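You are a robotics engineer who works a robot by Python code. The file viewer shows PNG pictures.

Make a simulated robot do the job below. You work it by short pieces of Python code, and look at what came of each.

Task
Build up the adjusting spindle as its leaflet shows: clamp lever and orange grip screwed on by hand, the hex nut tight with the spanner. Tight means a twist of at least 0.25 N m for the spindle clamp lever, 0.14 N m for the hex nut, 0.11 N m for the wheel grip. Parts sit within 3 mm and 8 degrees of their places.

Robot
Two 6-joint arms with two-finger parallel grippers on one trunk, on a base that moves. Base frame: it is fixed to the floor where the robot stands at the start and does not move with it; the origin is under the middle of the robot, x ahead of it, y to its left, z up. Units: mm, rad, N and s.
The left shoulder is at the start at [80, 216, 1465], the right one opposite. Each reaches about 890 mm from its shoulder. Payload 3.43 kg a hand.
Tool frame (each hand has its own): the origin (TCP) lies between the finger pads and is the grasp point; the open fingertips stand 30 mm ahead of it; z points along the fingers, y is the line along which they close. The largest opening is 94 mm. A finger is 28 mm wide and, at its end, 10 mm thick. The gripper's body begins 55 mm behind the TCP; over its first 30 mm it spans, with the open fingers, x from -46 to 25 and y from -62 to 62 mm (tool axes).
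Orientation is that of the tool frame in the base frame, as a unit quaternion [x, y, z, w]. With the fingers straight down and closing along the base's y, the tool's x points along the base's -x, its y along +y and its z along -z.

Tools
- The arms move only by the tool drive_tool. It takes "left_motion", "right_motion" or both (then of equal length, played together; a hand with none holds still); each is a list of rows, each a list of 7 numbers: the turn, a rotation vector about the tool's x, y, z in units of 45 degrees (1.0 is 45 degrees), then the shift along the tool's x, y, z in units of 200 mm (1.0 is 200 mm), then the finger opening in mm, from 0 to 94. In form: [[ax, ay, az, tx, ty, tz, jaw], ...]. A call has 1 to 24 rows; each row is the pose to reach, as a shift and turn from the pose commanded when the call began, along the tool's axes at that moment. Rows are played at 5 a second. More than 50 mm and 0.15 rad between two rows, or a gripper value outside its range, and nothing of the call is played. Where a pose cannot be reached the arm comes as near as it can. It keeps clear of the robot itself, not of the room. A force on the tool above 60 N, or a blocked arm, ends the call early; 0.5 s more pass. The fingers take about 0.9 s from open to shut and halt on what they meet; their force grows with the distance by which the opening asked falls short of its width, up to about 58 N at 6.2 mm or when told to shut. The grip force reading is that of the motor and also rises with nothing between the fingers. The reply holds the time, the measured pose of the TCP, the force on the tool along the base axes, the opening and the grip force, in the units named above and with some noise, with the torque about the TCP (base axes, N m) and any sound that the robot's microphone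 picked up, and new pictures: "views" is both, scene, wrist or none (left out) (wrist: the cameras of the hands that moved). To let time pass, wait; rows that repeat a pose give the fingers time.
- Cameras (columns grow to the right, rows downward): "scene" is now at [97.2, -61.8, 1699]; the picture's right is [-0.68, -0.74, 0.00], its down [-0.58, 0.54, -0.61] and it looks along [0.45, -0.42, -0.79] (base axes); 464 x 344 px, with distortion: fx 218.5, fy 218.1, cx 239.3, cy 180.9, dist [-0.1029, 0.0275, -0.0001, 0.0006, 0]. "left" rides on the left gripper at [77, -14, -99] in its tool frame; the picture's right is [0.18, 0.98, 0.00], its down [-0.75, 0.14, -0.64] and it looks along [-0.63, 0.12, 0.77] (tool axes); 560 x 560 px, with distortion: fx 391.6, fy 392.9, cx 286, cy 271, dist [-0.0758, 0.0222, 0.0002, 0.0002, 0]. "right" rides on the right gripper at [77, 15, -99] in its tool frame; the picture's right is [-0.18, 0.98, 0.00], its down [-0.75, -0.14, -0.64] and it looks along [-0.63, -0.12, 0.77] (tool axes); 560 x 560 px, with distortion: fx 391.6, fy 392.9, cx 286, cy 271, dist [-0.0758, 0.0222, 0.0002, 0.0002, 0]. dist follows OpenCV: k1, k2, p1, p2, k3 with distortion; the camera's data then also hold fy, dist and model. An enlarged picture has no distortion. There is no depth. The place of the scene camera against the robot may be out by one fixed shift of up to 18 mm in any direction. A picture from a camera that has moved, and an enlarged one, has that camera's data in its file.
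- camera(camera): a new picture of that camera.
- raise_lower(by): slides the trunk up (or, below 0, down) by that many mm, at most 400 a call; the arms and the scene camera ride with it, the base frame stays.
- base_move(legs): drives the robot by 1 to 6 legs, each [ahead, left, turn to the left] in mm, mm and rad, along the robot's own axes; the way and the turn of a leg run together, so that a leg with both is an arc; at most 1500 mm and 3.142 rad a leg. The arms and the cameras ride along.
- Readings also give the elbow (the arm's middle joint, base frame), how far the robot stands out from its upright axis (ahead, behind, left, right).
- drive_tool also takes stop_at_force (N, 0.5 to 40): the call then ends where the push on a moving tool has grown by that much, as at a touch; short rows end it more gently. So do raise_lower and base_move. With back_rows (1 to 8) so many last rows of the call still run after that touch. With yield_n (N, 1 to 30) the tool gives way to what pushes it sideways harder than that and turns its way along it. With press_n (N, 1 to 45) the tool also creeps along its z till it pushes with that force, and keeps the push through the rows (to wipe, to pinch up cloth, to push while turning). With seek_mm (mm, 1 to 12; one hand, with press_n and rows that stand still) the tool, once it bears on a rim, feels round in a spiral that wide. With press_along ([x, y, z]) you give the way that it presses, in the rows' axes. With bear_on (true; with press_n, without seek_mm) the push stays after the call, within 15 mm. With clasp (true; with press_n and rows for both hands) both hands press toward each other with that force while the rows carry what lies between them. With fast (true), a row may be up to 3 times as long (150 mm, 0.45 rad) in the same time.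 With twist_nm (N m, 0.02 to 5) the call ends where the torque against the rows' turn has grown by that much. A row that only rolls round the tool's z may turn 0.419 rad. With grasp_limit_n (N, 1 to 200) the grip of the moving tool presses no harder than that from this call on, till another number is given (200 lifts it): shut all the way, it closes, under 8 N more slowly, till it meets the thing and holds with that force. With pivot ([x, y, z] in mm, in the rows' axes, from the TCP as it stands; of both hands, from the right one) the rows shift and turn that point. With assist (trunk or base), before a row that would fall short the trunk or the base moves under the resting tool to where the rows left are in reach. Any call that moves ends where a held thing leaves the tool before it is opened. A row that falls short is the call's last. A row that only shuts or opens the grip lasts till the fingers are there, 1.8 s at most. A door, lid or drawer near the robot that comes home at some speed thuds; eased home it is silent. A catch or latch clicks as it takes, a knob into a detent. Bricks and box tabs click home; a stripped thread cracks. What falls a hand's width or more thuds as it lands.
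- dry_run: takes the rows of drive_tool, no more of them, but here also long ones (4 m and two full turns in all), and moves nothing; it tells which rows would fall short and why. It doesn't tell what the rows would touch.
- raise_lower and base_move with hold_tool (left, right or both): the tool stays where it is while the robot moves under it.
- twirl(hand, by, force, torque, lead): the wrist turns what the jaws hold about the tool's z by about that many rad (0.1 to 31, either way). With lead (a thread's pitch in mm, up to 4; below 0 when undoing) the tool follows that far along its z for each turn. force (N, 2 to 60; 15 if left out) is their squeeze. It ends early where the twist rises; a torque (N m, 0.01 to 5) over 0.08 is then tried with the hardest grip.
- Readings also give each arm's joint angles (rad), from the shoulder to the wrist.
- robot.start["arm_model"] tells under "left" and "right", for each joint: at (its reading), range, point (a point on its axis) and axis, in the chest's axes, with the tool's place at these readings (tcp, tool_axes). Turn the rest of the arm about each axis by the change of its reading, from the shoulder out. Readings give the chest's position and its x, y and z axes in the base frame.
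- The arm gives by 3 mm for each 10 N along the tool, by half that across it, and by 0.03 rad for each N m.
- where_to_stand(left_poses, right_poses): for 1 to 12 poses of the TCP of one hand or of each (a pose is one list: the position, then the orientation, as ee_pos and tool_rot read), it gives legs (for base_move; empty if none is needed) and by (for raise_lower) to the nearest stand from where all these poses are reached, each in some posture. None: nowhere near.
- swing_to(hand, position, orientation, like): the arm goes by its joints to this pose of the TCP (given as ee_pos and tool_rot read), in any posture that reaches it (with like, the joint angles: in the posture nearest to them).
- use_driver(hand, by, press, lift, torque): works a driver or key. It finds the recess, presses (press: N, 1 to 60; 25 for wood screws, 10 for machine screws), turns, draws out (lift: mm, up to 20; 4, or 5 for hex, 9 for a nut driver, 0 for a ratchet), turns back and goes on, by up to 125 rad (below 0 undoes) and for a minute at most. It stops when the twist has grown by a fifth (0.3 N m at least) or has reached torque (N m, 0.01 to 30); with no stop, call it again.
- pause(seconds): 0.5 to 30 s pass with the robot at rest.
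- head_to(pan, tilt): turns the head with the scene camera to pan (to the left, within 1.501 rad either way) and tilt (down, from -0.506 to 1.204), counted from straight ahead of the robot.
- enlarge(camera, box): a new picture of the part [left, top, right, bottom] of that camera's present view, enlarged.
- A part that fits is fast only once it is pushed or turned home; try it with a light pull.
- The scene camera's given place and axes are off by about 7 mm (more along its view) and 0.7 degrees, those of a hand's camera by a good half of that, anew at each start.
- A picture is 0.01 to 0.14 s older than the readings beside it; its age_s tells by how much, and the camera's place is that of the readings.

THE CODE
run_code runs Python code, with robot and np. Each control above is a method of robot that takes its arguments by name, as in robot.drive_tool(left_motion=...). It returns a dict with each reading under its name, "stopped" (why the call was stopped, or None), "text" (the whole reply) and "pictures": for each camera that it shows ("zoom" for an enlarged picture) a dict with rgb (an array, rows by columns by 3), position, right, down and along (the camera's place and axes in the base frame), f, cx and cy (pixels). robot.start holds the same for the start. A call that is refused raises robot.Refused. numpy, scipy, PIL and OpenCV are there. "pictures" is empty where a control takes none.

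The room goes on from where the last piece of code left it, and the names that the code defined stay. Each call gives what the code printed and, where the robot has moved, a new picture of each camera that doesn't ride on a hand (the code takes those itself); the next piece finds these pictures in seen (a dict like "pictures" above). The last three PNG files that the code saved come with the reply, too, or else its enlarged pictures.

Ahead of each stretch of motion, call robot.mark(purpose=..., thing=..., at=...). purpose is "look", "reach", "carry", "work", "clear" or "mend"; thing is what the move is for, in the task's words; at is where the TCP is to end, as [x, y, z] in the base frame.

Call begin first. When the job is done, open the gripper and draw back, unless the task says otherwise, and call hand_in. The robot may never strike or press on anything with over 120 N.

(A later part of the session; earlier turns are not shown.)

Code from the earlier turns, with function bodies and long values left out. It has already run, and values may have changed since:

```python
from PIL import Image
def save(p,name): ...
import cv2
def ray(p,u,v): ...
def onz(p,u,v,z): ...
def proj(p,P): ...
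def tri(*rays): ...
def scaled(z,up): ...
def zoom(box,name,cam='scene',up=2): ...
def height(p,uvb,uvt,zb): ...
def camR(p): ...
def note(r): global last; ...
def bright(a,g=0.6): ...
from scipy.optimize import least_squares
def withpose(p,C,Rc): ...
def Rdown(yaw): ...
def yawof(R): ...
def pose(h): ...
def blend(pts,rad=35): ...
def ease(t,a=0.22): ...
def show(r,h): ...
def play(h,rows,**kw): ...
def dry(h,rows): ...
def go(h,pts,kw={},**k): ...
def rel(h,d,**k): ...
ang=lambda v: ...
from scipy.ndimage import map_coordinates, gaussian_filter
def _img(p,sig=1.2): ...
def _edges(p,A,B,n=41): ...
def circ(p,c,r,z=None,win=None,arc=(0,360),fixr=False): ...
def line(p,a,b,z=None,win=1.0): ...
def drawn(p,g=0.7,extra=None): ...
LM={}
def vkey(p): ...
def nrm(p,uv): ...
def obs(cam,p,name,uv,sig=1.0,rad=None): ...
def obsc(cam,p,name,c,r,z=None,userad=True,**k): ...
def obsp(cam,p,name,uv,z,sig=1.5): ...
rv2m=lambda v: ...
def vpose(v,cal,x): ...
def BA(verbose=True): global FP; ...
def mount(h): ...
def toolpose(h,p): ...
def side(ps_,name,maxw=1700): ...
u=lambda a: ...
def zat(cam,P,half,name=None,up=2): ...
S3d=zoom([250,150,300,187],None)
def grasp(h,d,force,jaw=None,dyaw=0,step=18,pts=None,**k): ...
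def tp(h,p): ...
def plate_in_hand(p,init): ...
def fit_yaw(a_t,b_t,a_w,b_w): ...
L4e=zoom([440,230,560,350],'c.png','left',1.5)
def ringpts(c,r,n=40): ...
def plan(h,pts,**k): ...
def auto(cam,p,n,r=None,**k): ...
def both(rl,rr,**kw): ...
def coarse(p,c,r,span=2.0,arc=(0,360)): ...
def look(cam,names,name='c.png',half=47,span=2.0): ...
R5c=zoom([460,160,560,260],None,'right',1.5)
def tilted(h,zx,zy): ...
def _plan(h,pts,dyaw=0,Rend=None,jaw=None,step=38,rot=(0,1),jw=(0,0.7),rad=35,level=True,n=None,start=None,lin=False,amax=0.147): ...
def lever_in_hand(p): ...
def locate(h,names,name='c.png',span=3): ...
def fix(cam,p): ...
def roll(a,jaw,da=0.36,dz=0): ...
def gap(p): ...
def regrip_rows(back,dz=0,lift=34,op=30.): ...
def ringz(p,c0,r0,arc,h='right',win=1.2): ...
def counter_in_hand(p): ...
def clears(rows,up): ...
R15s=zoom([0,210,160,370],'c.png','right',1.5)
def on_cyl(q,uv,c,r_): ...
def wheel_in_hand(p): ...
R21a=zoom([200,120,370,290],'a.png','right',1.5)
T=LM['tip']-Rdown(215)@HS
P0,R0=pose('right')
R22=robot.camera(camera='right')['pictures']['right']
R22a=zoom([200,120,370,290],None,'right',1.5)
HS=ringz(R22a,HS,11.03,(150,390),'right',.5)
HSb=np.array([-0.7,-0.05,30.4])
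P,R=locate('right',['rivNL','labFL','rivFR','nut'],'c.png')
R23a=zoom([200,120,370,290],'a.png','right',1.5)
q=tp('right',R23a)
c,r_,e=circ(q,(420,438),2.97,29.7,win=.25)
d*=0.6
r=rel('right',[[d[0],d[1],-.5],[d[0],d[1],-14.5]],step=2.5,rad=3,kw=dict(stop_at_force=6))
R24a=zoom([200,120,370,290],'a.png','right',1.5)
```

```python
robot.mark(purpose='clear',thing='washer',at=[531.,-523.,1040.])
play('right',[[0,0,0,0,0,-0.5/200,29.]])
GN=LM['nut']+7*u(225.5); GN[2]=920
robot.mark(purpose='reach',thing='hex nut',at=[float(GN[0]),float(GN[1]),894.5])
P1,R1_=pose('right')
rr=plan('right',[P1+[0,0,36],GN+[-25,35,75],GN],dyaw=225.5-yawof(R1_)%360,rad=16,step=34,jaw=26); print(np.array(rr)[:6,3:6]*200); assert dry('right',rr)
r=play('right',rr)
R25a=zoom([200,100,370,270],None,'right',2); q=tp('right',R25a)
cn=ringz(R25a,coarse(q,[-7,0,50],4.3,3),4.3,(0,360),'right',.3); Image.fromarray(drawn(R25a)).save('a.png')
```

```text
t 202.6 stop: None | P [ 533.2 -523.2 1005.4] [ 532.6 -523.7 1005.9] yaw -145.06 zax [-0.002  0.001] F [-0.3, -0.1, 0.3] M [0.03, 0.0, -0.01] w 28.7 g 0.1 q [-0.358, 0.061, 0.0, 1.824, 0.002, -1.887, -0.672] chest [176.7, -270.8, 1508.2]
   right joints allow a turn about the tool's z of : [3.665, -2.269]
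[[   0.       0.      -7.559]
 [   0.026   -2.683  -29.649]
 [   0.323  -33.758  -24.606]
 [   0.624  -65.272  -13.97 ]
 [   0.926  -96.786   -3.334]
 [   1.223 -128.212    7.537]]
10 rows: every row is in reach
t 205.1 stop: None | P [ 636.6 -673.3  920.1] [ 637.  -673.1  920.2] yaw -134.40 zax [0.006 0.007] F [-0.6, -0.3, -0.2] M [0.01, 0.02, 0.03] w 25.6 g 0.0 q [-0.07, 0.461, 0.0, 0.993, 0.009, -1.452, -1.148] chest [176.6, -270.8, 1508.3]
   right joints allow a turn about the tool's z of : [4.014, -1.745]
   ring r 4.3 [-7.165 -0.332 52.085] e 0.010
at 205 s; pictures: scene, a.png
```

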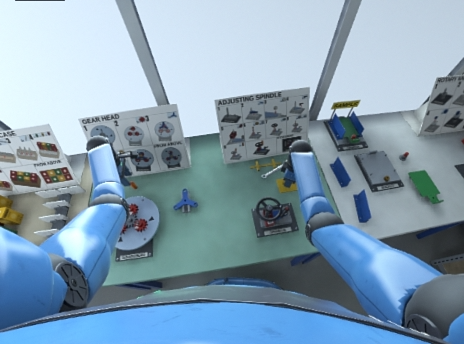

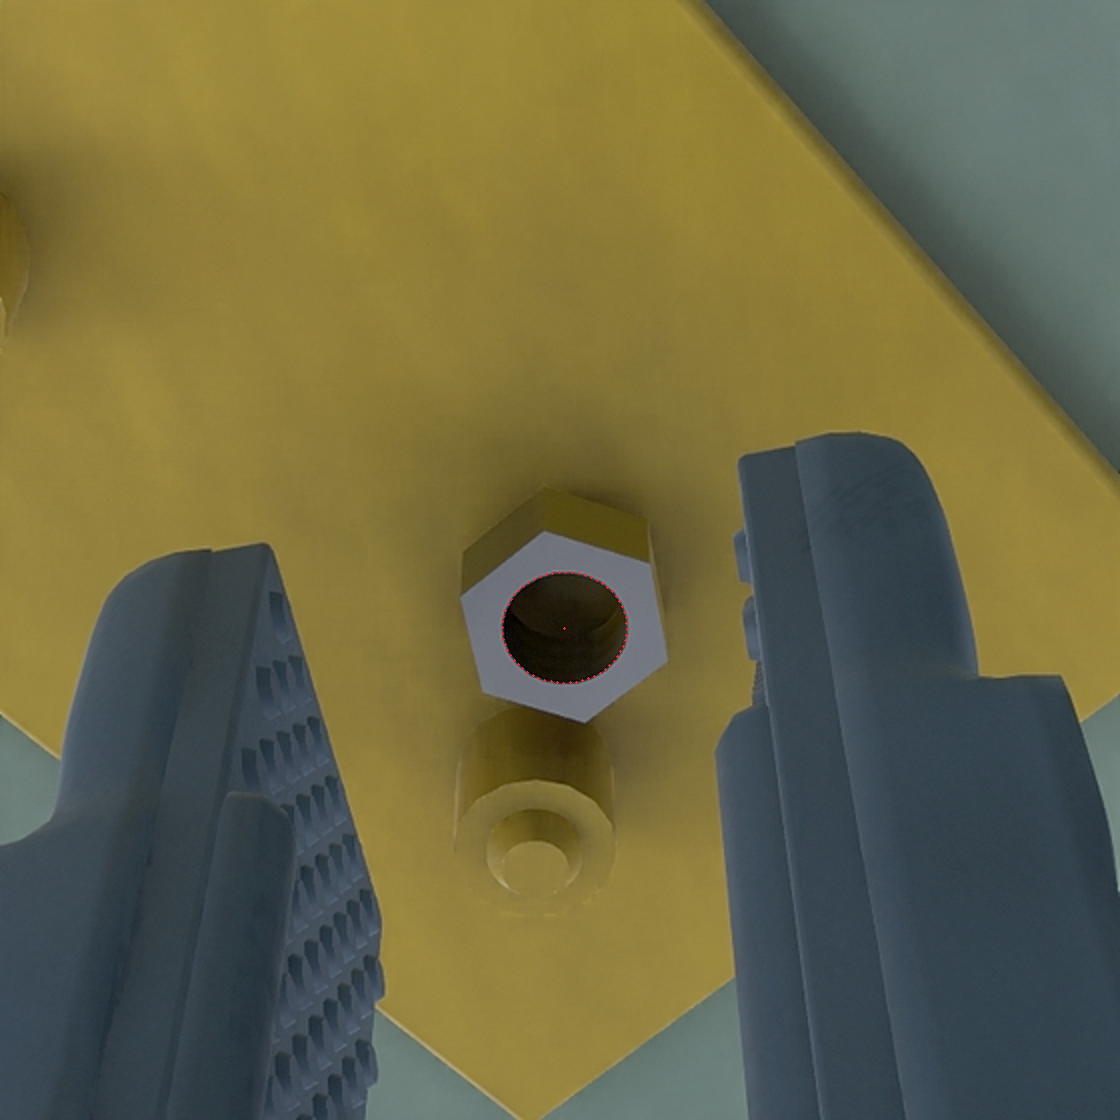

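```python
def hexfit(q,c,phi,win=.5,sides=range(6),rc=7.5):
    pts=[];ns=[]
    for i in sides:
        A,B=c+rc*u(phi+60*i),c+rc*u(phi+60*i+60); a,b=line(q,A*.85+B*.15,A*.15+B*.85,win=win); pts+=[a,b]; ns+=[i,i]
    s=least_squares(lambda x:[(p_[:2]-x[:2])@u(x[2]+60*i+30)[:2]-x[3] for p_,i in zip(pts,ns)],[c[0],c[1],phi,6.5],loss='soft_l1',f_scale=.05)
    print('   hex',s.x.round(3),'res',np.abs(s.fun).max().round(3)); return np.r_[s.x[:2],c[2]],s.x[2],s.x[3]
c,phi,a=hexfit(q,cn,0); C=q['position']; cn=C+(c-C)*6.5/a; print(cn); pg=onz(q,536,868,cn[2]-6.2); print('peg',pg,circ(q,pg+[0,0,3],6,win=.5,arc=(-80,80)))
d=pose('right')[1]@(cn-[-6.3,0,cn[2]]); d[2]=-(cn[2]+6.8-31.3); print(d)
r=grasp('right',d,25,jaw=21,step=12)
R26a=zoom([200,140,370,310],None,'right',1.5); q=tp('right',R26a); c=coarse(q,[-6.3,0,24.5],4.25,3); c,phi,a=hexfit(q,c,0,sides=(0,2,3,5)); Image.fromarray(drawn(R26a)).save('a.png')
```

```text
hex [-7.194 -0.354  0.064  6.601] res 0.042
[-5.894 -0.102 49.705]
peg [-20.59   -5.011  43.505] (array([-20.989,  -5.206,  46.505]), np.float64(5.76295827136072), 0.025066772238973023)
[ -0.211  -0.361 -25.205]
4 rows: every row is in reach
t 207.3 stop: None | P [ 635.6 -672.4  895.3] [ 635.4 -672.1  895.3] yaw -134.41 zax [0.004 0.006] F [0.3, 0.0, 0.4] M [-0.02, 0.0, 0.02] w 12.2 g 20.7 q [-0.07, 0.485, 0.0, 0.871, 0.007, -1.354, -1.148] chest [176.7, -270.9, 1508.2]
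   right joints allow a turn about the tool's z of : [4.014, -1.745]
   hex [-7.184  0.195 -1.414  6.56 ] res 0.216
at 207 s; pictures: scene, a.png
```

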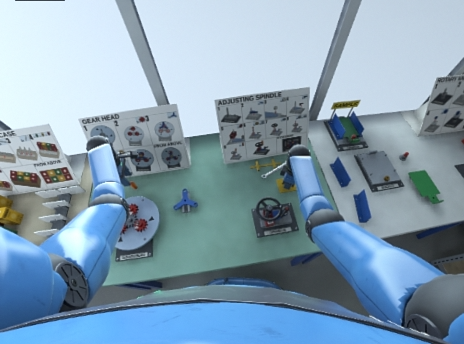

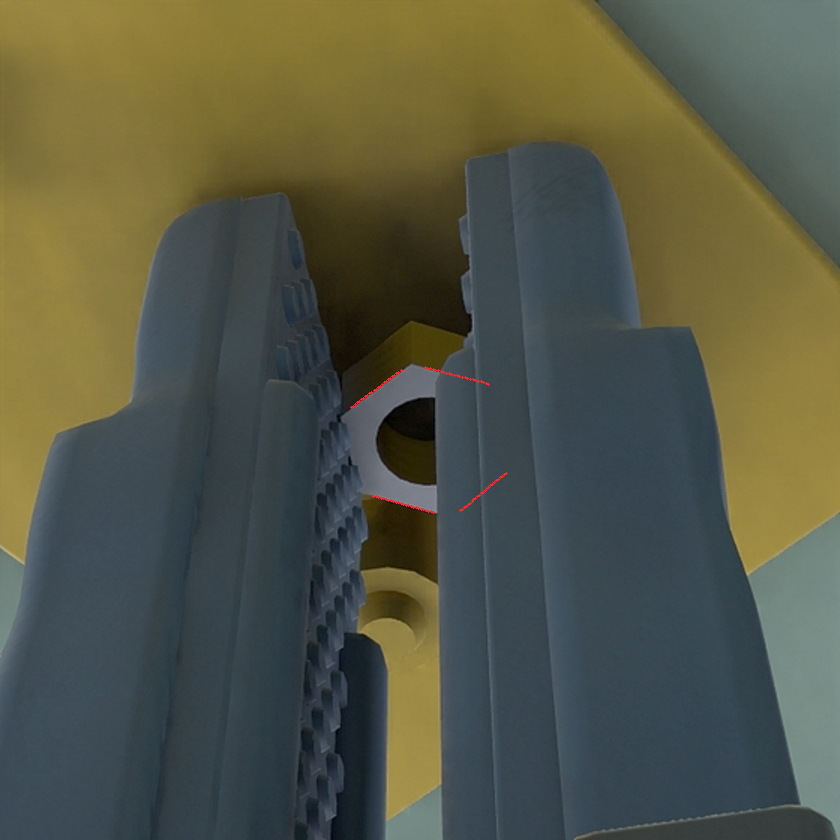

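```python
def nut_in_hand(p,c0):
    q=tp('right',p); c,r_,e=circ(q,c0,4.234,win=.4,arc=(185,365),fixr=True); c2,phi,a=hexfit(q,c,0,sides=(3,5)); 
    A,B=line(q,c+7.5*(u(180)*.85+u(240)*.15),c+7.5*(u(180)*.15+u(240)*.85),win=.4); a1=((A+B)/2-c)@u(210)
    A,B=line(q,c+7.5*(u(300)*.85+u(360)*.15),c+7.5*(u(300)*.15+u(360)*.85),win=.4); a2=((A+B)/2-c)@u(330)
    C=q['position']; print('nut',c,e,a1,a2,'scaled',C+(c-C)*13/(a1+a2),'y=0:',C+(c-C)*C[1]/(C[1]-c[1])); return c
HN=nut_in_hand(R26a,np.array([-7.5,0,25.]))
T=LM['tip']-Rdown(225.6)@HN; T[2]=1029
robot.mark(purpose='carry',thing='hex nut',at=[float(T[0]),float(T[1]),1015.])
P0,R0=pose('right')
r=go('right',[P0+[0,0,75],T+[62,-82,8],T+[0,0,8],T],rad=50,step=30)
R27a=zoom([200,140,370,310],'a.png','right',1.5); HN=nut_in_hand(R27a,HN)
P,R=locate('right',['rivNL','labFL','rivFR','peg1'],'c.png')
print(LM['tip']-(P+R@np.r_[HN[:2],31.8]))
```

```text
hex [-7.51  -0.57  -0.013  6.238] res 0.007
nut [-7.474 -0.013 25.   ] 0.013324843430134514 6.548132792493538 6.486097310162326 scaled [-7.249  0.029 24.662] y=0: [-7.405  0.    24.896]
12 rows: every row is in reach
t 210.2 stop: None | P [ 525.4 -529.  1029.9] [ 525.1 -529.2 1029.5] yaw -134.49 zax [0.004 0.003] F [0.6, 0.2, 0.1] M [0.0, 0.0, 0.0] w 12.1 g 21.3 q [-0.34, 0.056, 0.0, 1.904, 0.003, -1.955, -0.874] chest [176.8, -271.0, 1508.2]
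   right joints allow a turn about the tool's z of : [3.84, -2.094]
   hex [-7.53   0.717 -0.065  6.852] res 0.007
nut [-7.483 -0.045 25.   ] 0.012346625840798708 6.512054380710768 6.429907248764885 scaled [-7.866 -0.118 25.578] y=0: [-7.245  0.    24.641]
   rivNL r 4.44 e 0.028 moved [ 3.4 -1. ]
   labFL moved [1.9 1.2]
   rivFR r 4.41 e 0.027 moved [4.4 0.7]
   peg1 r 2.41 e 0.029 moved [5.7 1.7]
located [ 524.91 -529.77 1029.36] yaw -134.44 [0.003 0.004] res [0.5 0.3 0.4 0.3]
[ 0.487  1.667 -9.187]
at 210 s; pictures: scene, a.png, c.png
```

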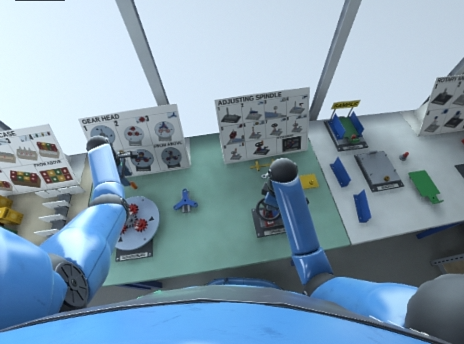

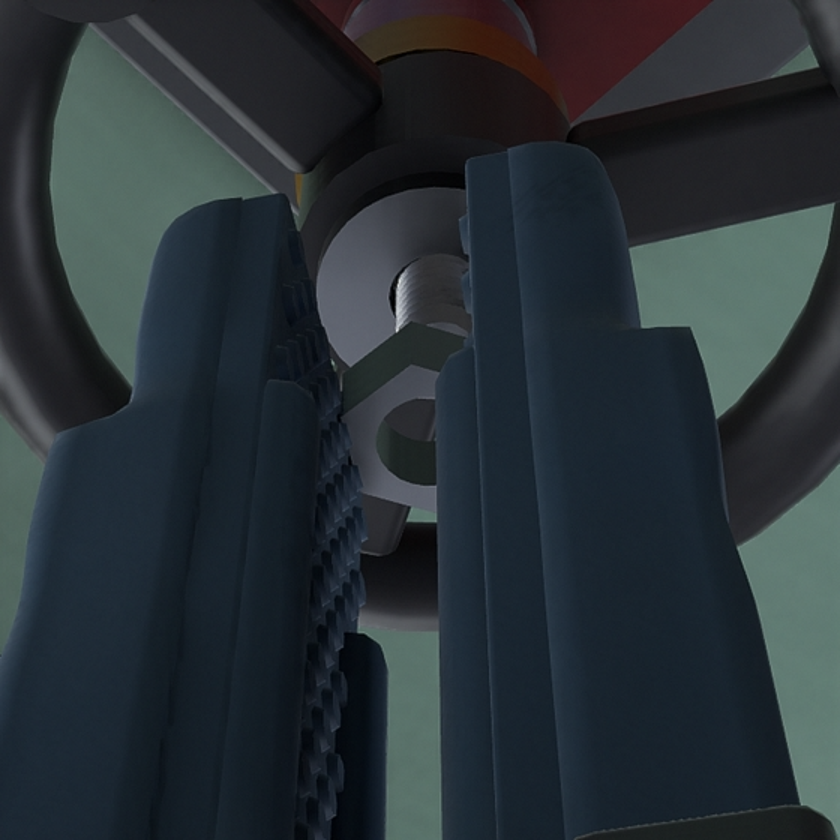

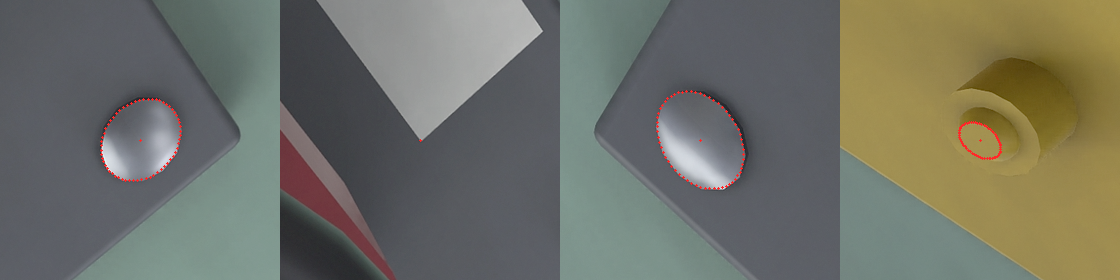

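```python
HNb=np.array([-7.45,0,31.8])
r=rel('right',[[0.45,1.3,-7]],step=6)
P,R=locate('right',['rivNL','labFL','rivFR','peg1'],None); d=LM['tip']-(P+R@HNb); print(d)
assert np.linalg.norm(d[:2])<1.5
r=rel('right',[[d[0]*.6,d[1]*.6,-1.5],[d[0]*.6,d[1]*.6,d[2]-8]],step=2,rad=3,kw=dict(stop_at_force=5))
P,R=locate('right',['rivNL','labFL','rivFR','peg1'],'c.png'); d=LM['tip']-(P+R@HNb); print(d)
R28a=zoom([200,140,370,310],'a.png','right',1.5); HN=nut_in_hand(R28a,HN)
```

```text
2 rows: every row is in reach
t 211.1 stop: None | P [ 525.8 -528.7 1021.1] [ 525.7 -528.8 1021.4] yaw -134.38 zax [0.004 0.003] F [-0.4, 0.1, -1.2] M [0.03, -0.01, -0.02] w 12.1 g 21.4 q [-0.344, 0.051, 0.0, 1.885, 0.003, -1.932, -0.873] chest [176.5, -270.7, 1508.2]
   right joints allow a turn about the tool's z of : [3.84, -2.094]
   rivNL r 4.42 e 0.021 moved [-8.9 -1.7]
   labFL moved [-10.5   0.9]
   rivFR r 4.45 e 0.032 moved [-10.3  -0.1]
   peg1 r 2.41 e 0.028 moved [-7.9  2. ]
located [ 524.94 -528.07 1021.72] yaw -134.43 [0.004 0.003] res [0.6 0.4 0.4 0.3]
[ 0.515 -0.002 -1.546]
7 rows: every row is in reach
t 213.1 stop: stopped in row 7 (right hand): the force on the tool changed by as much as was asked; the commanded pose now lies on the row's line, as far along as the tool got | P [ 527.4 -527.6 1015.8] [ 527.1 -527.7 1015.1] yaw -134.34 zax [0.005 0.005] F [-0.8, 0.3, 1.0] M [0.0, 0.0, 0.01] w 12.1 g 21.0 q [-0.344, 0.045, 0.0, 1.869, 0.003, -1.911, -0.871] chest [176.3, -270.8, 1508.2]
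   right joints allow a turn about the tool's z of : [3.84, -2.094]
   stopped in row 7 (right hand) : the force on the tool changed by as much as was asked; the commanded pose now lies on the row's line, as far along as the tool got
   rivNL r 4.43 e 0.028 moved [-10.7  13.6]
   labFL moved [-11.3  17.4]
   rivFR r 4.42 e 0.030 moved [ 1.2 21.9]
   peg1 r 2.38 e 0.023 moved [ 5.6 15.9]
located [ 524.91 -528.29 1014.92] yaw -134.40 [0.005 0.006] res [0.6 0.6 0.3 0.7]
[0.485 0.142 5.229]
   hex [-7.366 10.306  0.194 11.646] res 0.001
nut [-7.268  0.004 25.   ] 0.014747420745150563 6.549973255277537 6.440031193277929 scaled [-7.333 -0.008 25.099] y=0: [-7.291  0.    25.035]
at 213 s; pictures: scene, c.png, a.png
```

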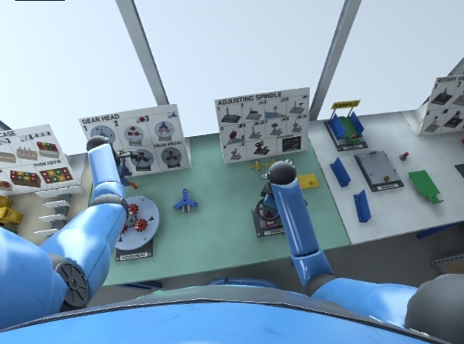

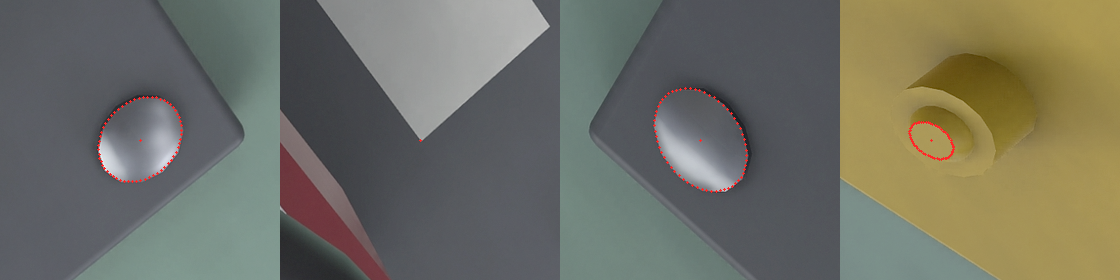

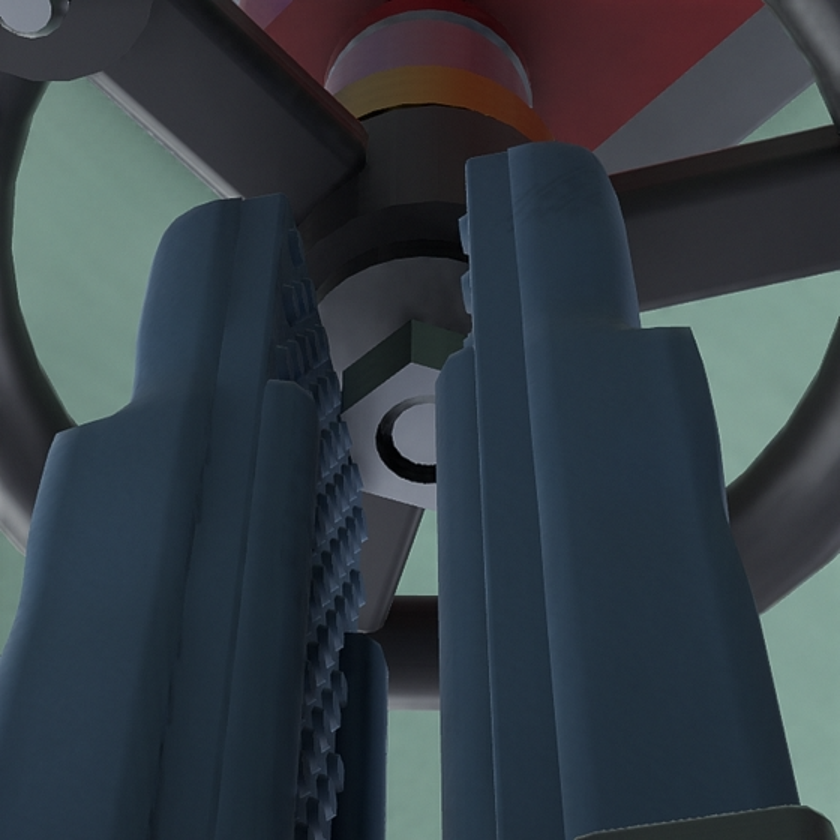

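```python
robot.mark(purpose='work',thing='hex nut',at=[530.7,-522.6,1011.])
def back_rows(back,dx=0,dy=0,dz=0,op=24.):
    n=int(np.ceil(back/0.40)); s=[dx/200,dy/200,dz/200]
    return [[0,0,0,0,0,0,op],[0,0,0,*s,op]]+[[0,0,float(-back*i/n/(np.pi/4)),*s,op] for i in range(1,n+1)]+[[0,0,float(-back/(np.pi/4)),*s,0.]]
rows=back_rows(2*np.pi/3,dx=-7.3); assert dry('right',rows)
r=play('right',rows,grasp_limit_n=20)
p=zoom([200,130,370,300],'a.png','right',1.5); HN=nut_in_hand(p,coarse(tp('right',p),[0,0,25],4.234,2.5,arc=(185,365)))
assert 11<r['right_width']<13.3 and abs(HN[0])<1.6
r=play('right',roll(np.radians(300),0,da=.33),press_n=4,twist_nm=0.12)
p=zoom([200,130,370,300],'b.png','right',1.5)
```

```text
9 rows: every row is in reach
t 216.6 stop: None | P [ 532.4 -521.9 1013.8] [ 532.3 -522.4 1013.7] yaw -14.60 zax [0.003 0.001] F [-0.9, -0.3, 1.1] M [-0.01, -0.02, 0.01] w 12.3 g 16.4 q [-0.36, 0.059, 0.0, 1.852, 0.002, -1.906, -2.948] chest [176.4, -270.7, 1508.3]
   right joints allow a turn about the tool's z of : [5.934, 0.0]
   hex [ 0.106 -3.048  0.526  5.052] res 0.006
nut [ 0.101 -0.102 25.   ] 0.029653631084457288 6.541839411267768 6.504561117718949 scaled [ 0.378 -0.044 24.542] y=0: [ 0.589  0.    24.192]
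t 220.4 stop: None | P [ 531.5 -522.7 1013.9] [ 531.7 -523.2 1013.5] yaw 45.53 zax [ 0.002 -0.002] F [-0.4, -0.4, 3.1] M [0.0, 0.04, 0.05] w 12.3 g 16.1 q [-0.361, 0.061, 0.0, 1.847, 0.0, -1.906, 2.288] chest [176.2, -270.7, 1508.2]
   right joints allow a turn about the tool's z of : [0.698, -5.236]
at 220 s; pictures: scene, a.png, b.png
```

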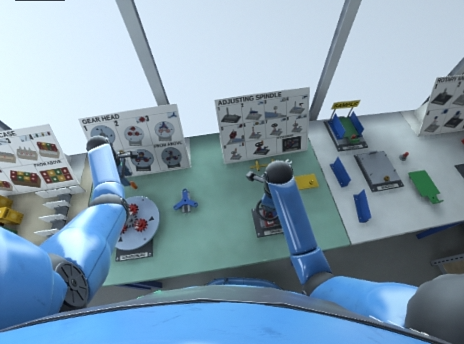

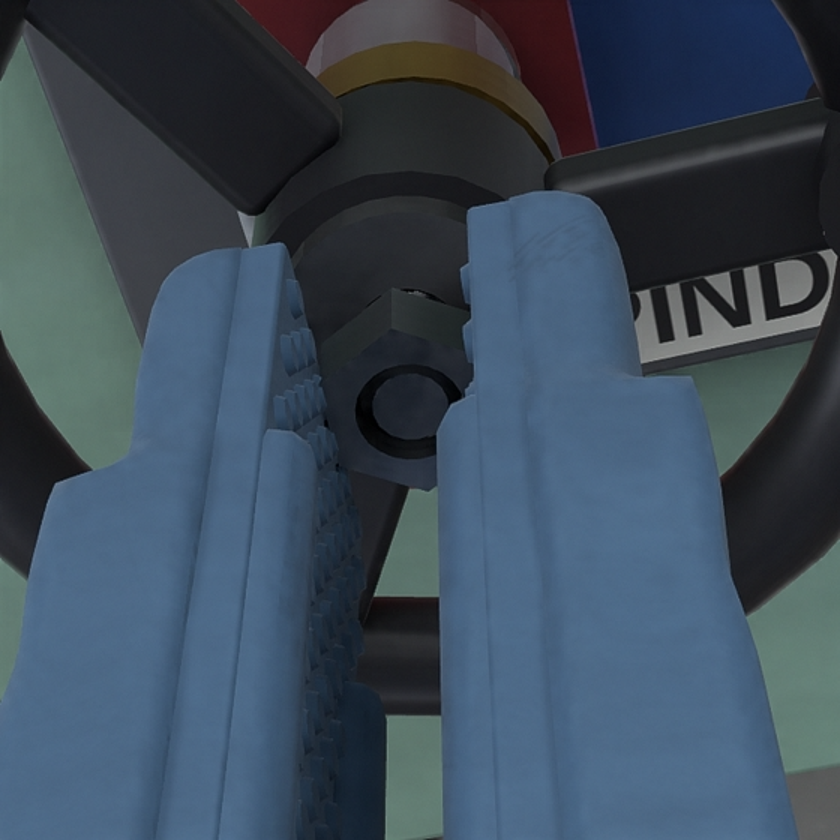

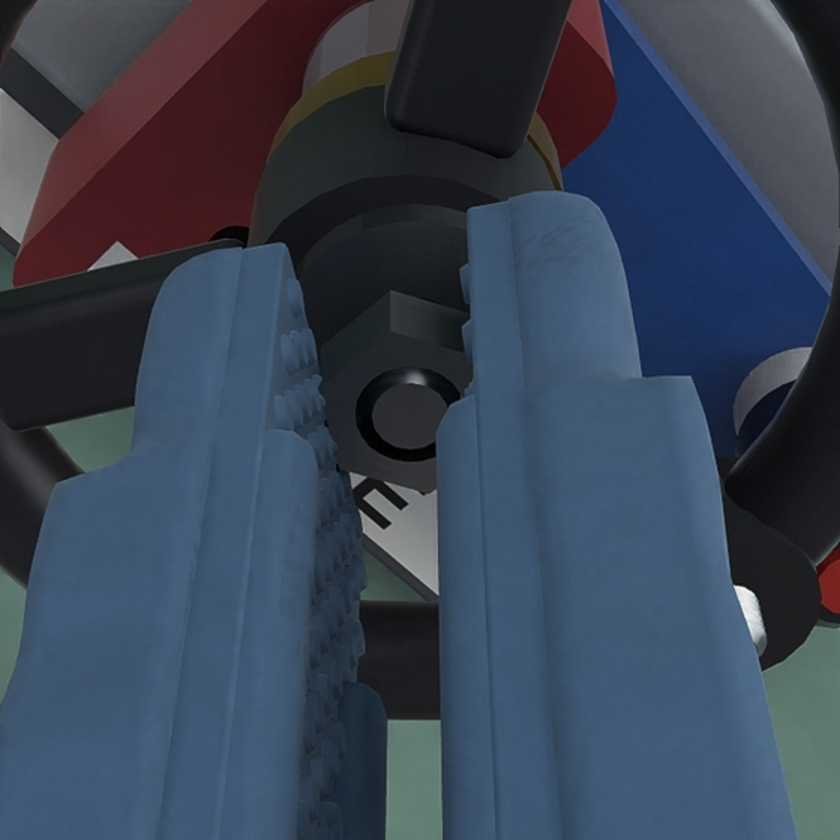

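```python
def prot(p,z=24.7):
    q=tp('right',p); C=q['position']
    c=coarse(q,[0,0,z],2.97,3.5,arc=(150,400)); t,rt,e1=circ(q,c,2.97,win=.25,arc=(150,400))
    # hexagon from its three free top edges
    best=None
    im=_img(q)
    for x in np.arange(-3,3,.05):
        cc=np.array([x,x*C[1]/C[0]*0,z]); s=0
        for a in (0,180,300):
            m=cc+6.5*u(a+30)+np.linspace(-3,1.5 if a==0 else 3,12)[:,None]*u(a+120)
            f=lambda X:np.stack([map_coordinates(im[...,k],proj(q,X)[:,::-1].T,order=1) for k in range(3)],-1)
            s+=np.sqrt(np.linalg.norm(f(m+.15*u(a+30))-f(m-.15*u(a+30)),axis=1)).mean()
        if best is None or s>best[0]: best=(s,cc)
    c,phi,a=hexfit(q,best[1],0,win=.35,sides=(0,3,5))
    h=((c-t)@C*0+(c-t)[:2]@(C-c)[:2]/np.linalg.norm((C-c)[:2]))*(z-C[2])/np.linalg.norm((C-t)[:2])
    print('tip',t,'r %.2f e %.3f'%(rt,e1),'nut',c,'protrusion %.2f'%h); return h,c
prot(p); a_=drawn(p)
r=play('right',back_rows(np.radians(300),dz=-1.0),grasp_limit_n=20)
assert 11<r['right_width']<13.3
r=play('right',roll(np.radians(300),0,da=.38),press_n=3,twist_nm=0.12)
p=zoom([200,130,370,300],None,'right',1.5); prot(p); side([a_,drawn(p)],'a.png')
```

```text
hex [ 0.027  0.029 -0.426  6.551] res 0.021
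tip [-0.095 -0.071 24.7  ] r 3.00 e 0.016 nut [ 0.027  0.029 24.7  ] protrusion 0.22
t 225.9 stop: None | P [ 531.5 -522.8 1013.7] [ 531.4 -523.  1013.1] yaw -14.54 zax [0.002 0.003] F [0.3, -0.4, 1.3] M [-0.02, -0.03, 0.05] w 12.2 g 19.2 q [-0.358, 0.059, 0.0, 1.847, 0.005, -1.902, -2.95] chest [176.4, -270.7, 1508.2]
   right joints allow a turn about the tool's z of : [5.934, 0.0]
t 229.7 stop: None | P [ 530.9 -522.  1010.4] [ 531.3 -522.2 1011.2] yaw 45.66 zax [ 0.004 -0.003] F [1.6, -1.3, 1.4] M [0.02, 0.0, 0.03] w 12.2 g 19.0 q [-0.363, 0.056, 0.0, 1.848, -0.002, -1.899, 2.286] chest [177.7, -270.8, 1508.4]
   right joints allow a turn about the tool's z of : [0.698, -5.236]
   hex [-2.956 -0.117  1.282  6.382] res 0.571
tip [-1.112 -0.195 24.7  ] r 3.06 e 0.018 nut [-2.956 -0.117 24.7  ] protrusion -2.85
at 230 s; pictures: scene, a.png
```

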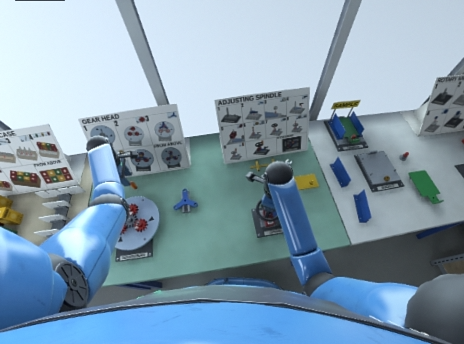

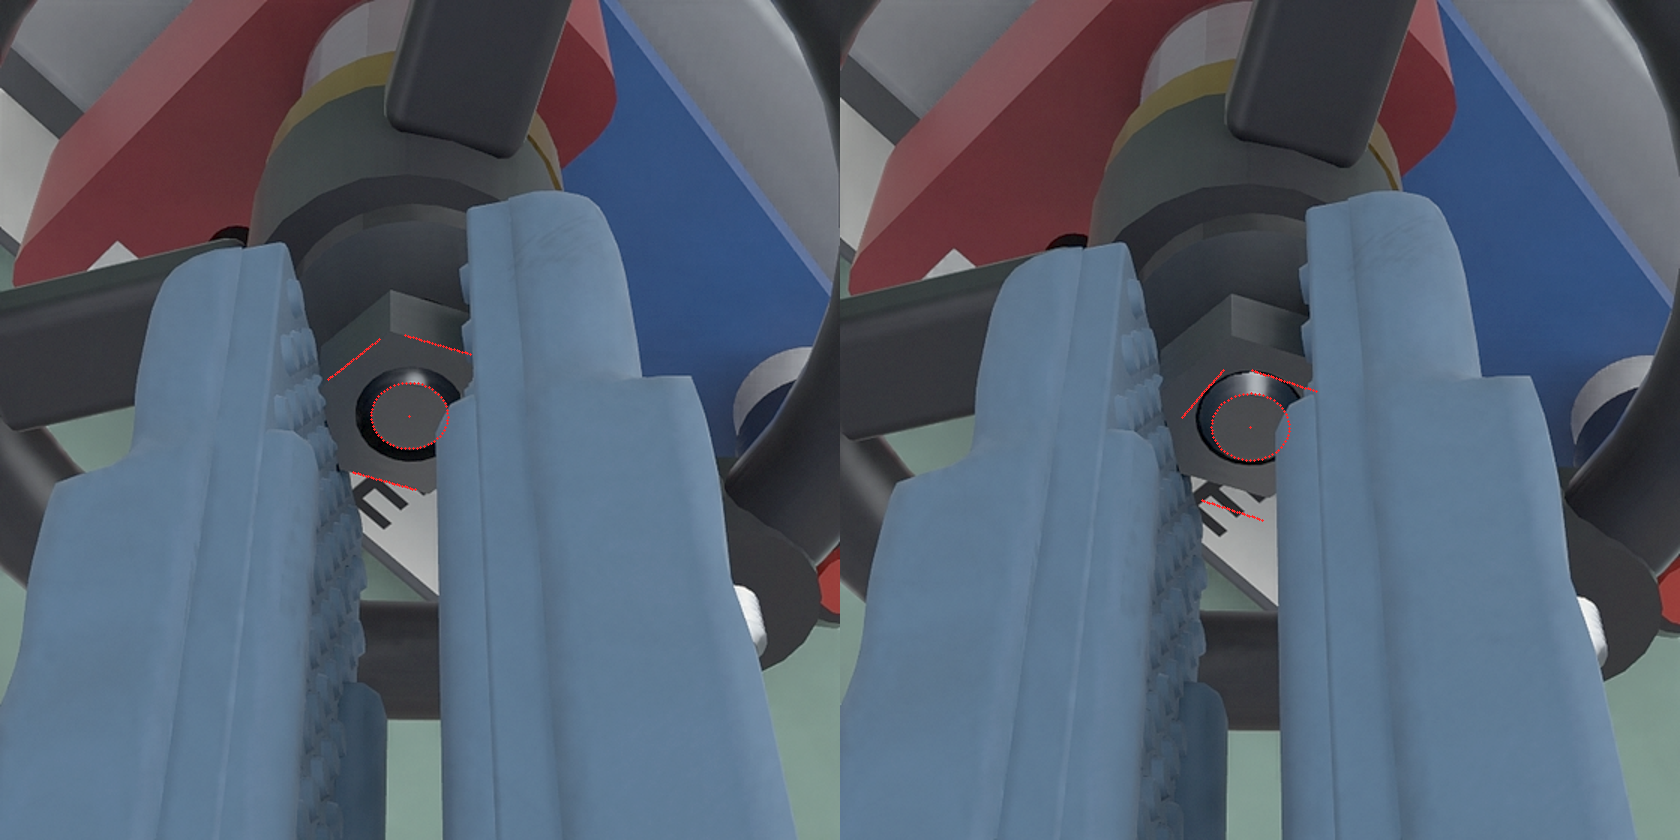

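```python
q=tp('right',R25a); top=onz(q,545,531,49.7); o,dd=ray(q,546,487); t=((top-o)[:2]@dd[:2])/(dd[:2]@dd[:2]); print('nut height',(o+t*dd)[2]-49.7)
q=tp('right',R24a); cw=circ(q,[-.7,0,27.55],11.03,win=.4,arc=(150,390))[0]; t_,rt,e=circ(q,(418,516),2.97,17.5,win=.3); print(cw,t_,rt,e,'tip over washer',10.05-(t_[0]-cw[0])*121/78)
r=play('right',back_rows(np.radians(300),dz=-1.0),grasp_limit_n=20)
assert 11<r['right_width']<13.3
r=play('right',roll(np.radians(300),0,da=.38),press_n=3,twist_nm=0.1)
def prot(p,z=24.7):
    q=tp('right',p); C=q['position']
    c=coarse(q,[-1.5,0,z],3.05,2.5,arc=(150,400)); t,rt,e1=circ(q,c,3.05,win=.25,arc=(150,400))
    c=coarse(q,[0,0,z],4.27,1.2,arc=(235,385)); c,r_,e=circ(q,c,4.27,win=.2,arc=(235,385),fixr=True); c2,phi,a=hexfit(q,c,0,win=.3,sides=(0,3,5))
    f=lambda c:((c-t)[:2]@(C-c)[:2]/np.linalg.norm((C-c)[:2]))*(z-C[2])/np.linalg.norm((C-t)[:2])
    print('tip',t,'r %.2f e %.3f'%(rt,e1),'nut',c,'protrusion %.2f %.2f'%(f(c),f(c2)))
p=zoom([200,130,370,300],None,'right',1.5); prot(p); Image.fromarray(drawn(p)).save('a.png')
```

```text
nut height 6.436950895724323
[-0.783 -0.02  27.55 ] [-0.249  0.557 17.5  ] 2.994569087495501 0.016879027357122656 tip over washer 9.221423725389942
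t 235.4 stop: None | P [ 531.  -523.3 1011.7] [ 531.4 -523.  1011.9] yaw -14.40 zax [ 0.004 -0.001] F [0.3, -0.3, 0.2] M [-0.05, 0.01, -0.03] w 12.2 g 19.2 q [-0.361, 0.058, 0.0, 1.848, 0.0, -1.902, -2.95] chest [176.7, -270.8, 1508.1]
   right joints allow a turn about the tool's z of : [5.934, 0.0]
t 239.2 stop: None | P [ 531.8 -522.7 1011.4] [ 532.1 -523.  1011.2] yaw 45.46 zax [ 0.003 -0.001] F [-0.3, -0.8, 3.9] M [0.02, 0.02, 0.0] w 12.2 g 18.8 q [-0.36, 0.059, 0.0, 1.843, 0.002, -1.899, 2.288] chest [176.5, -270.7, 1508.2]
   right joints allow a turn about the tool's z of : [0.698, -5.236]
   hex [0.265 0.112 0.078 6.538] res 0.031
tip [-1.088 -0.221 24.7  ] r 3.04 e 0.021 nut [ 0.27   0.015 24.7  ] protrusion 2.19 2.22
at 239 s; pictures: scene, a.png
```

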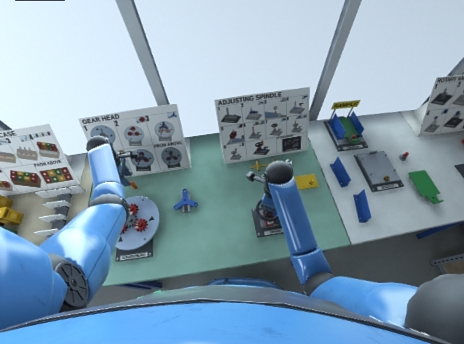

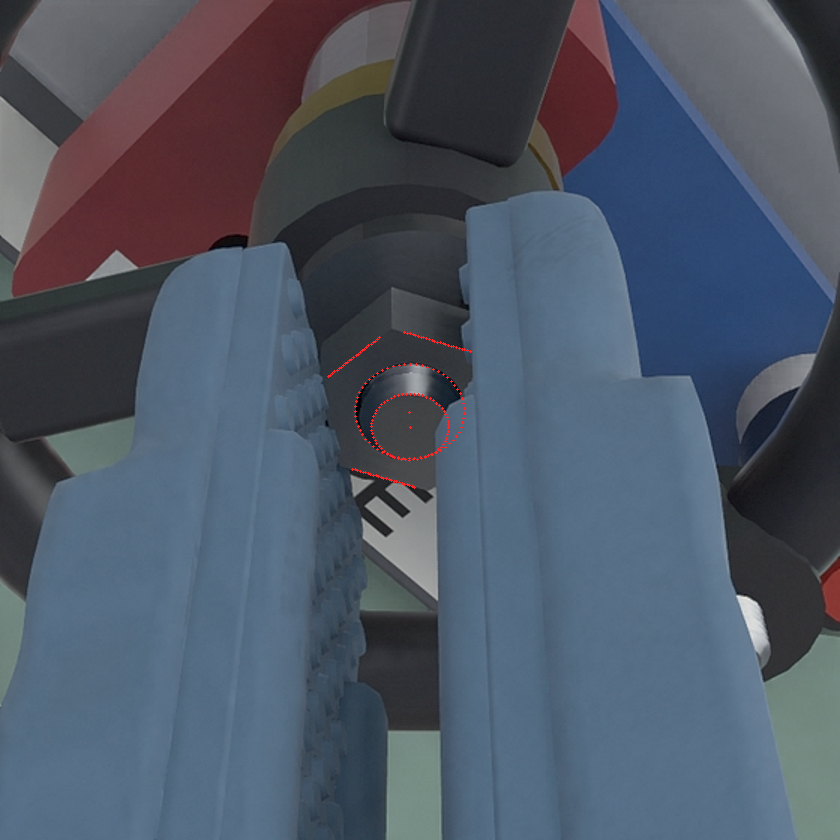

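```python
r=play('right',back_rows(np.radians(300),dz=-1.2),grasp_limit_n=12)
assert 11<r['right_width']<13.3
r=play('right',roll(np.radians(250),0,da=.22),press_n=2.5,twist_nm=0.08)
p=zoom([200,130,370,300],None,'right',1.5); prot(p); Image.fromarray(drawn(p)).save('a.png')
NUTPHI=yawof(pose('right')[1]); print('nut corner dir',NUTPHI)
# plan view of the spanner from pictures taken earlier
def plan_view(q,c,yaw,z,w=200,h=90,s=6):
    X,Y=np.meshgrid((np.arange(w*s)-w*s/2)/s,(np.arange(h*s)-h*s/2)/s); P=np.r_[c[:2],z]+X.reshape(-1,1)*u(yaw)+Y.reshape(-1,1)*u(yaw-90)
    uv=proj(q,P).reshape(h*s,w*s,2).astype('float32'); return cv2.remap(q['rgb'],uv[...,0],uv[...,1],cv2.INTER_LINEAR)
qa,qb=fix('right',R5c),fix('left',L4e)
for a,b in [((1157-840,538),(329,531)),((1343-840,604),(445,516)),((1079-840,718),(343,603)),((1250-840,745),(449,581))]: print(tri(ray(qa,*a),ray(qb,*b)))
qs=fix('scene',S3d)
for uv,z in [((1146,332),871.5),((1181,328),871.5),((1136,171),871.5),((1264,233),863.5),((1271,259),863.5),((840,376),871.5),((875,372),871.5)]: print('rack',onz(qs,uv[0]-700,uv[1],z))
Image.fromarray(np.vstack([plan_view(qs,LM['sp_ring']+75*u(-76),-76,866),plan_view(fix('right',R15s),LM['sp_ring']+75*u(-76),-76,865)])).save('b.png')
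```

```text
t 244.3 stop: None | P [ 531.2 -522.1 1012.8] [ 531.  -522.  1012.4] yaw -14.34 zax [ 0.003 -0.002] F [1.4, -0.9, 2.0] M [-0.03, -0.03, 0.01] w 12.8 g 7.4 q [-0.361, 0.058, 0.0, 1.847, 0.0, -1.901, -2.951] chest [177.2, -271.4, 1507.6]
   right joints allow a turn about the tool's z of : [5.934, 0.0]
t 248.8 stop: None | P [ 531.2 -522.7 1010.4] [ 531.2 -522.9 1011.2] yaw 95.40 zax [0.007 0.003] F [0.3, 2.4, 0.5] M [0.03, 0.06, 0.02] w 12.8 g 7.3 q [-0.358, 0.054, 0.0, 1.848, 0.005, -1.895, 1.415] chest [177.4, -270.7, 1508.1]
   right joints allow a turn about the tool's z of : [1.571, -4.363]
   hex [-0.046  0.125 -1.344  6.4  ] res 0.2
tip [-1.433 -0.265 24.7  ] r 2.98 e 0.020 nut [-0.13   0.149 24.7  ] protrusion 2.16 2.28
nut corner dir 95.39900218815247
(array([ 739.902, -741.674,  863.511]), [0.5614444218196005, 0.5614444218198328])
(array([ 754.941, -735.992,  864.7  ]), [0.1238408365034856, 0.12384083650321054])
(array([ 747.978, -754.758,  865.418]), [0.08277944545535881, 0.08277944545519136])
(array([ 760.855, -747.805,  865.887]), [0.27155449692975897, 0.27155449692946776])
rack [ 742.59  -659.312  871.5  ]
rack [ 740.394 -668.147  871.5  ]
rack [ 789.011 -678.702  871.5  ]
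rack [ 763.496 -704.565  863.5  ]
rack [ 755.451 -702.586  863.5  ]
rack [ 759.207 -581.305  871.5  ]
rack [ 757.03  -590.061  871.5  ]
at 249 s; pictures: scene, a.png, b.png
```

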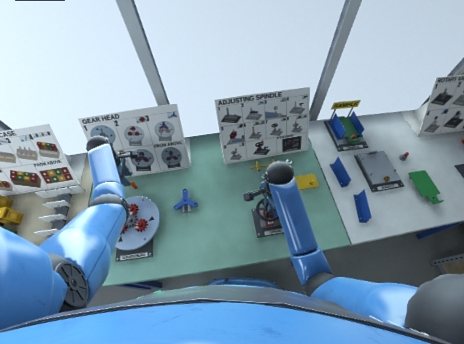

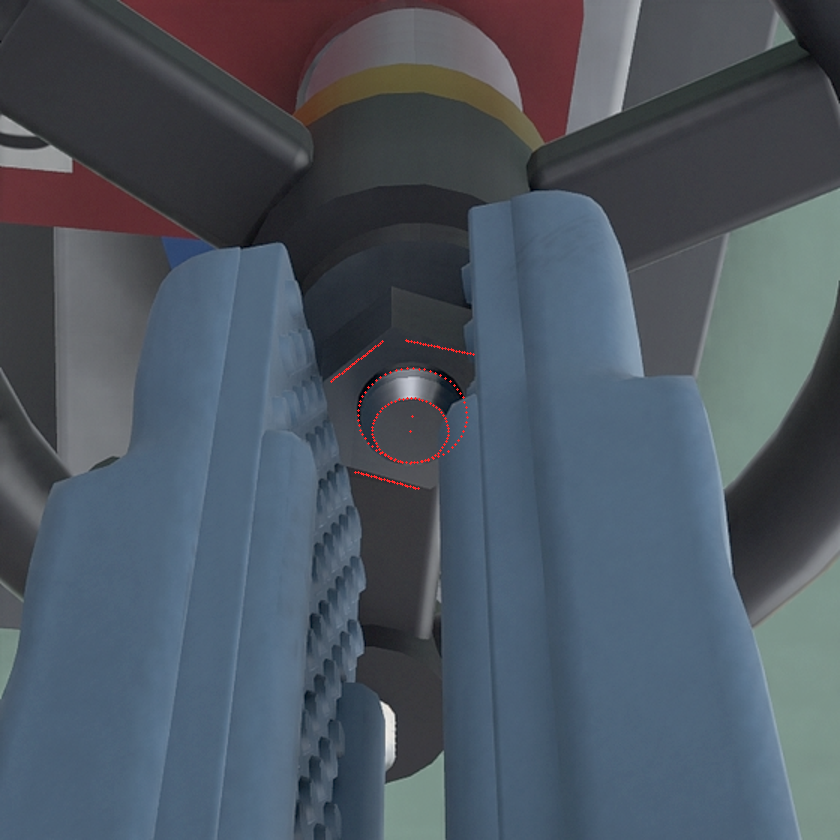

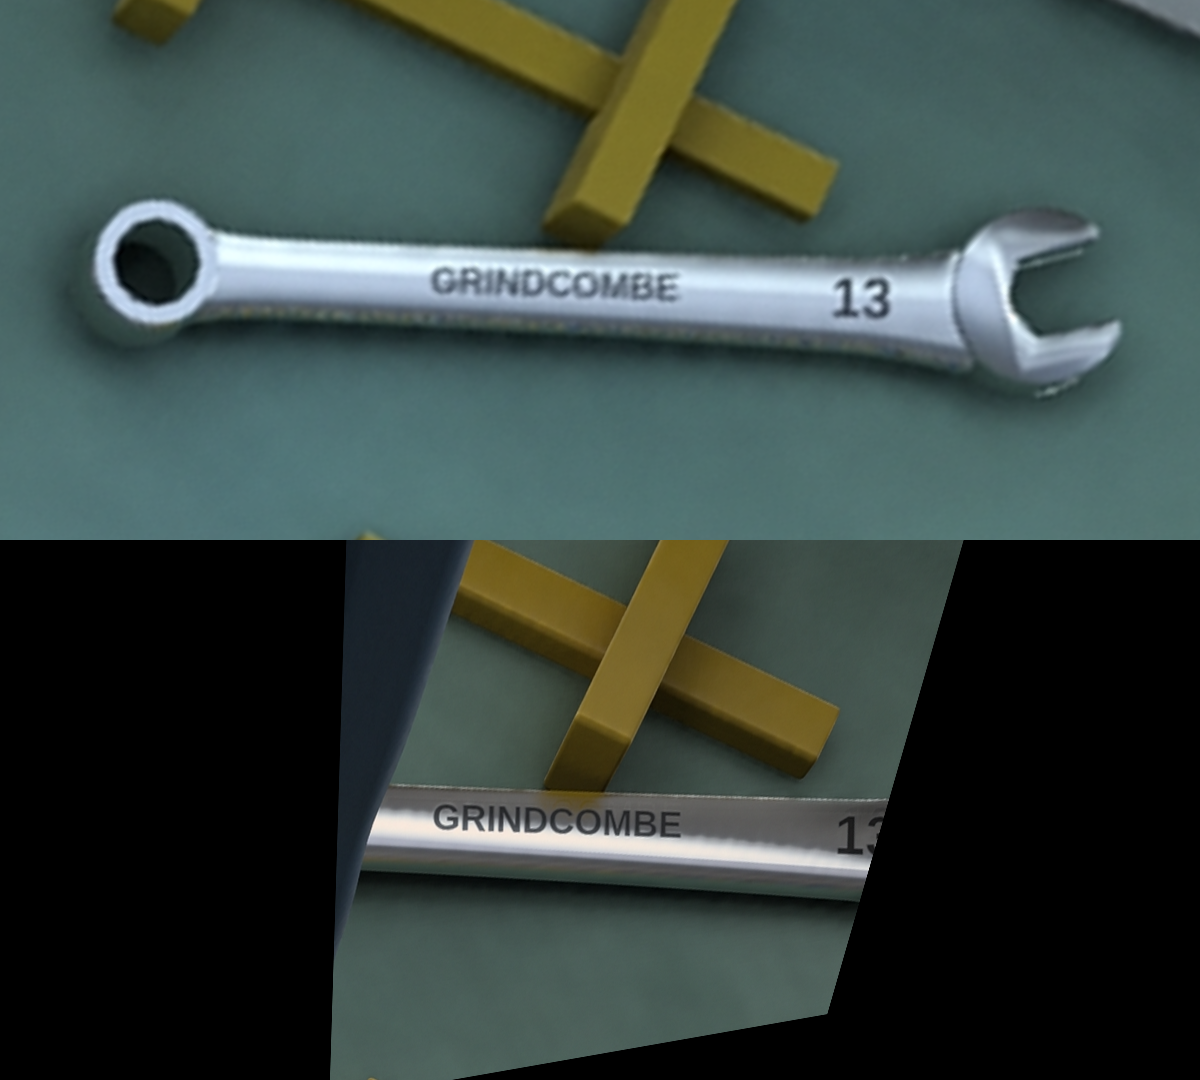

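```python
robot.mark(purpose='clear',thing='hex nut',at=[531.,-523.,1035.])
play('right',[[0,0,0,0,0,0,30.]])
pn=zoom([200,130,370,300],None,'right',1.5); prot(pn); Image.fromarray(drawn(pn)).save('c.png')
SPG=LM['sp_ring']+49*u(-78.2); SPG[2]=1025
robot.mark(purpose='reach',thing='spanner',at=[float(SPG[0]),float(SPG[1]),890.])
P1,R1_=pose('right')
r=go('right',[P1+[0,0,28],SPG],dyaw=101.8-yawof(R1_),rad=14,step=30,rot=(.2,1),start=tilted('right',.002,.001))
r=note(robot.raise_lower(by=-90,hold_tool='left')); show(r,'left'); show(r,'right')
R30=robot.camera(camera='right')['pictures']['right']; save(R30,'b.png'); R30a=zoom([120,0,470,350],'a.png','right')
```

```text
t 249.4 stop: None | P [ 530.9 -523.4 1011.6] [ 531.  -523.7 1011.3] yaw 95.43 zax [0.006 0.003] F [0.4, -0.8, -0.4] M [0.04, 0.01, 0.02] w 29.9 g 0.0 q [-0.356, 0.056, 0.0, 1.845, 0.005, -1.895, 1.415] chest [175.5, -272.3, 1507.4]
   left_mean force : [-0.16, 0.07, -0.1]
   right_mean force : [0.91, 0.87, 0.41]
   right joints allow a turn about the tool's z of : [1.571, -4.363]
   hex [ 1.208  0.223 -0.257  6.421] res 0.259
tip [-0.458  0.321 24.7  ] r 3.13 e 0.026 nut [ 1.     0.596 24.7  ] protrusion 2.38 2.59
11 rows: every row is in reach
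t 252.1 stop: None | P [ 728.4 -643.1 1025.6] [ 728.  -643.1 1024.9] yaw 101.67 zax [-0.003  0.002] F [0.7, -0.6, 1.0] M [0.02, 0.01, -0.02] w 29.9 g 0.0 q [-0.175, 0.717, 0.0, 0.878, 0.0, -1.597, 1.119] chest [175.6, -271.9, 1507.4]
   right joints allow a turn about the tool's z of : [1.745, -4.014]
t 254.1 stop: None | P [885.1 -18.  964.6] [885.2 -17.8 965.4] yaw -101.47 zax [0.    0.004] F [-0.9, -0.6, 0.3] M [-0.01, 0.04, -0.01] w 40.5 g 0.1 q [0.579, 0.602, 0.0, 1.178, -0.003, -1.78, 1.215] chest [176.3, -270.6, 1418.0]
t 254.1 stop: None | P [ 727.9 -641.9  935.4] [ 727.6 -642.1  934.7] yaw 101.70 zax [-0.002  0.002] F [0.3, -0.9, 0.5] M [-0.04, 0.01, 0.01] w 29.9 g 0.1 q [-0.176, 0.714, 0.0, 0.885, 0.0, -1.6, 1.121] chest [176.3, -270.6, 1418.0]
at 254 s; pictures: scene, c.png, b.png, a.png
```

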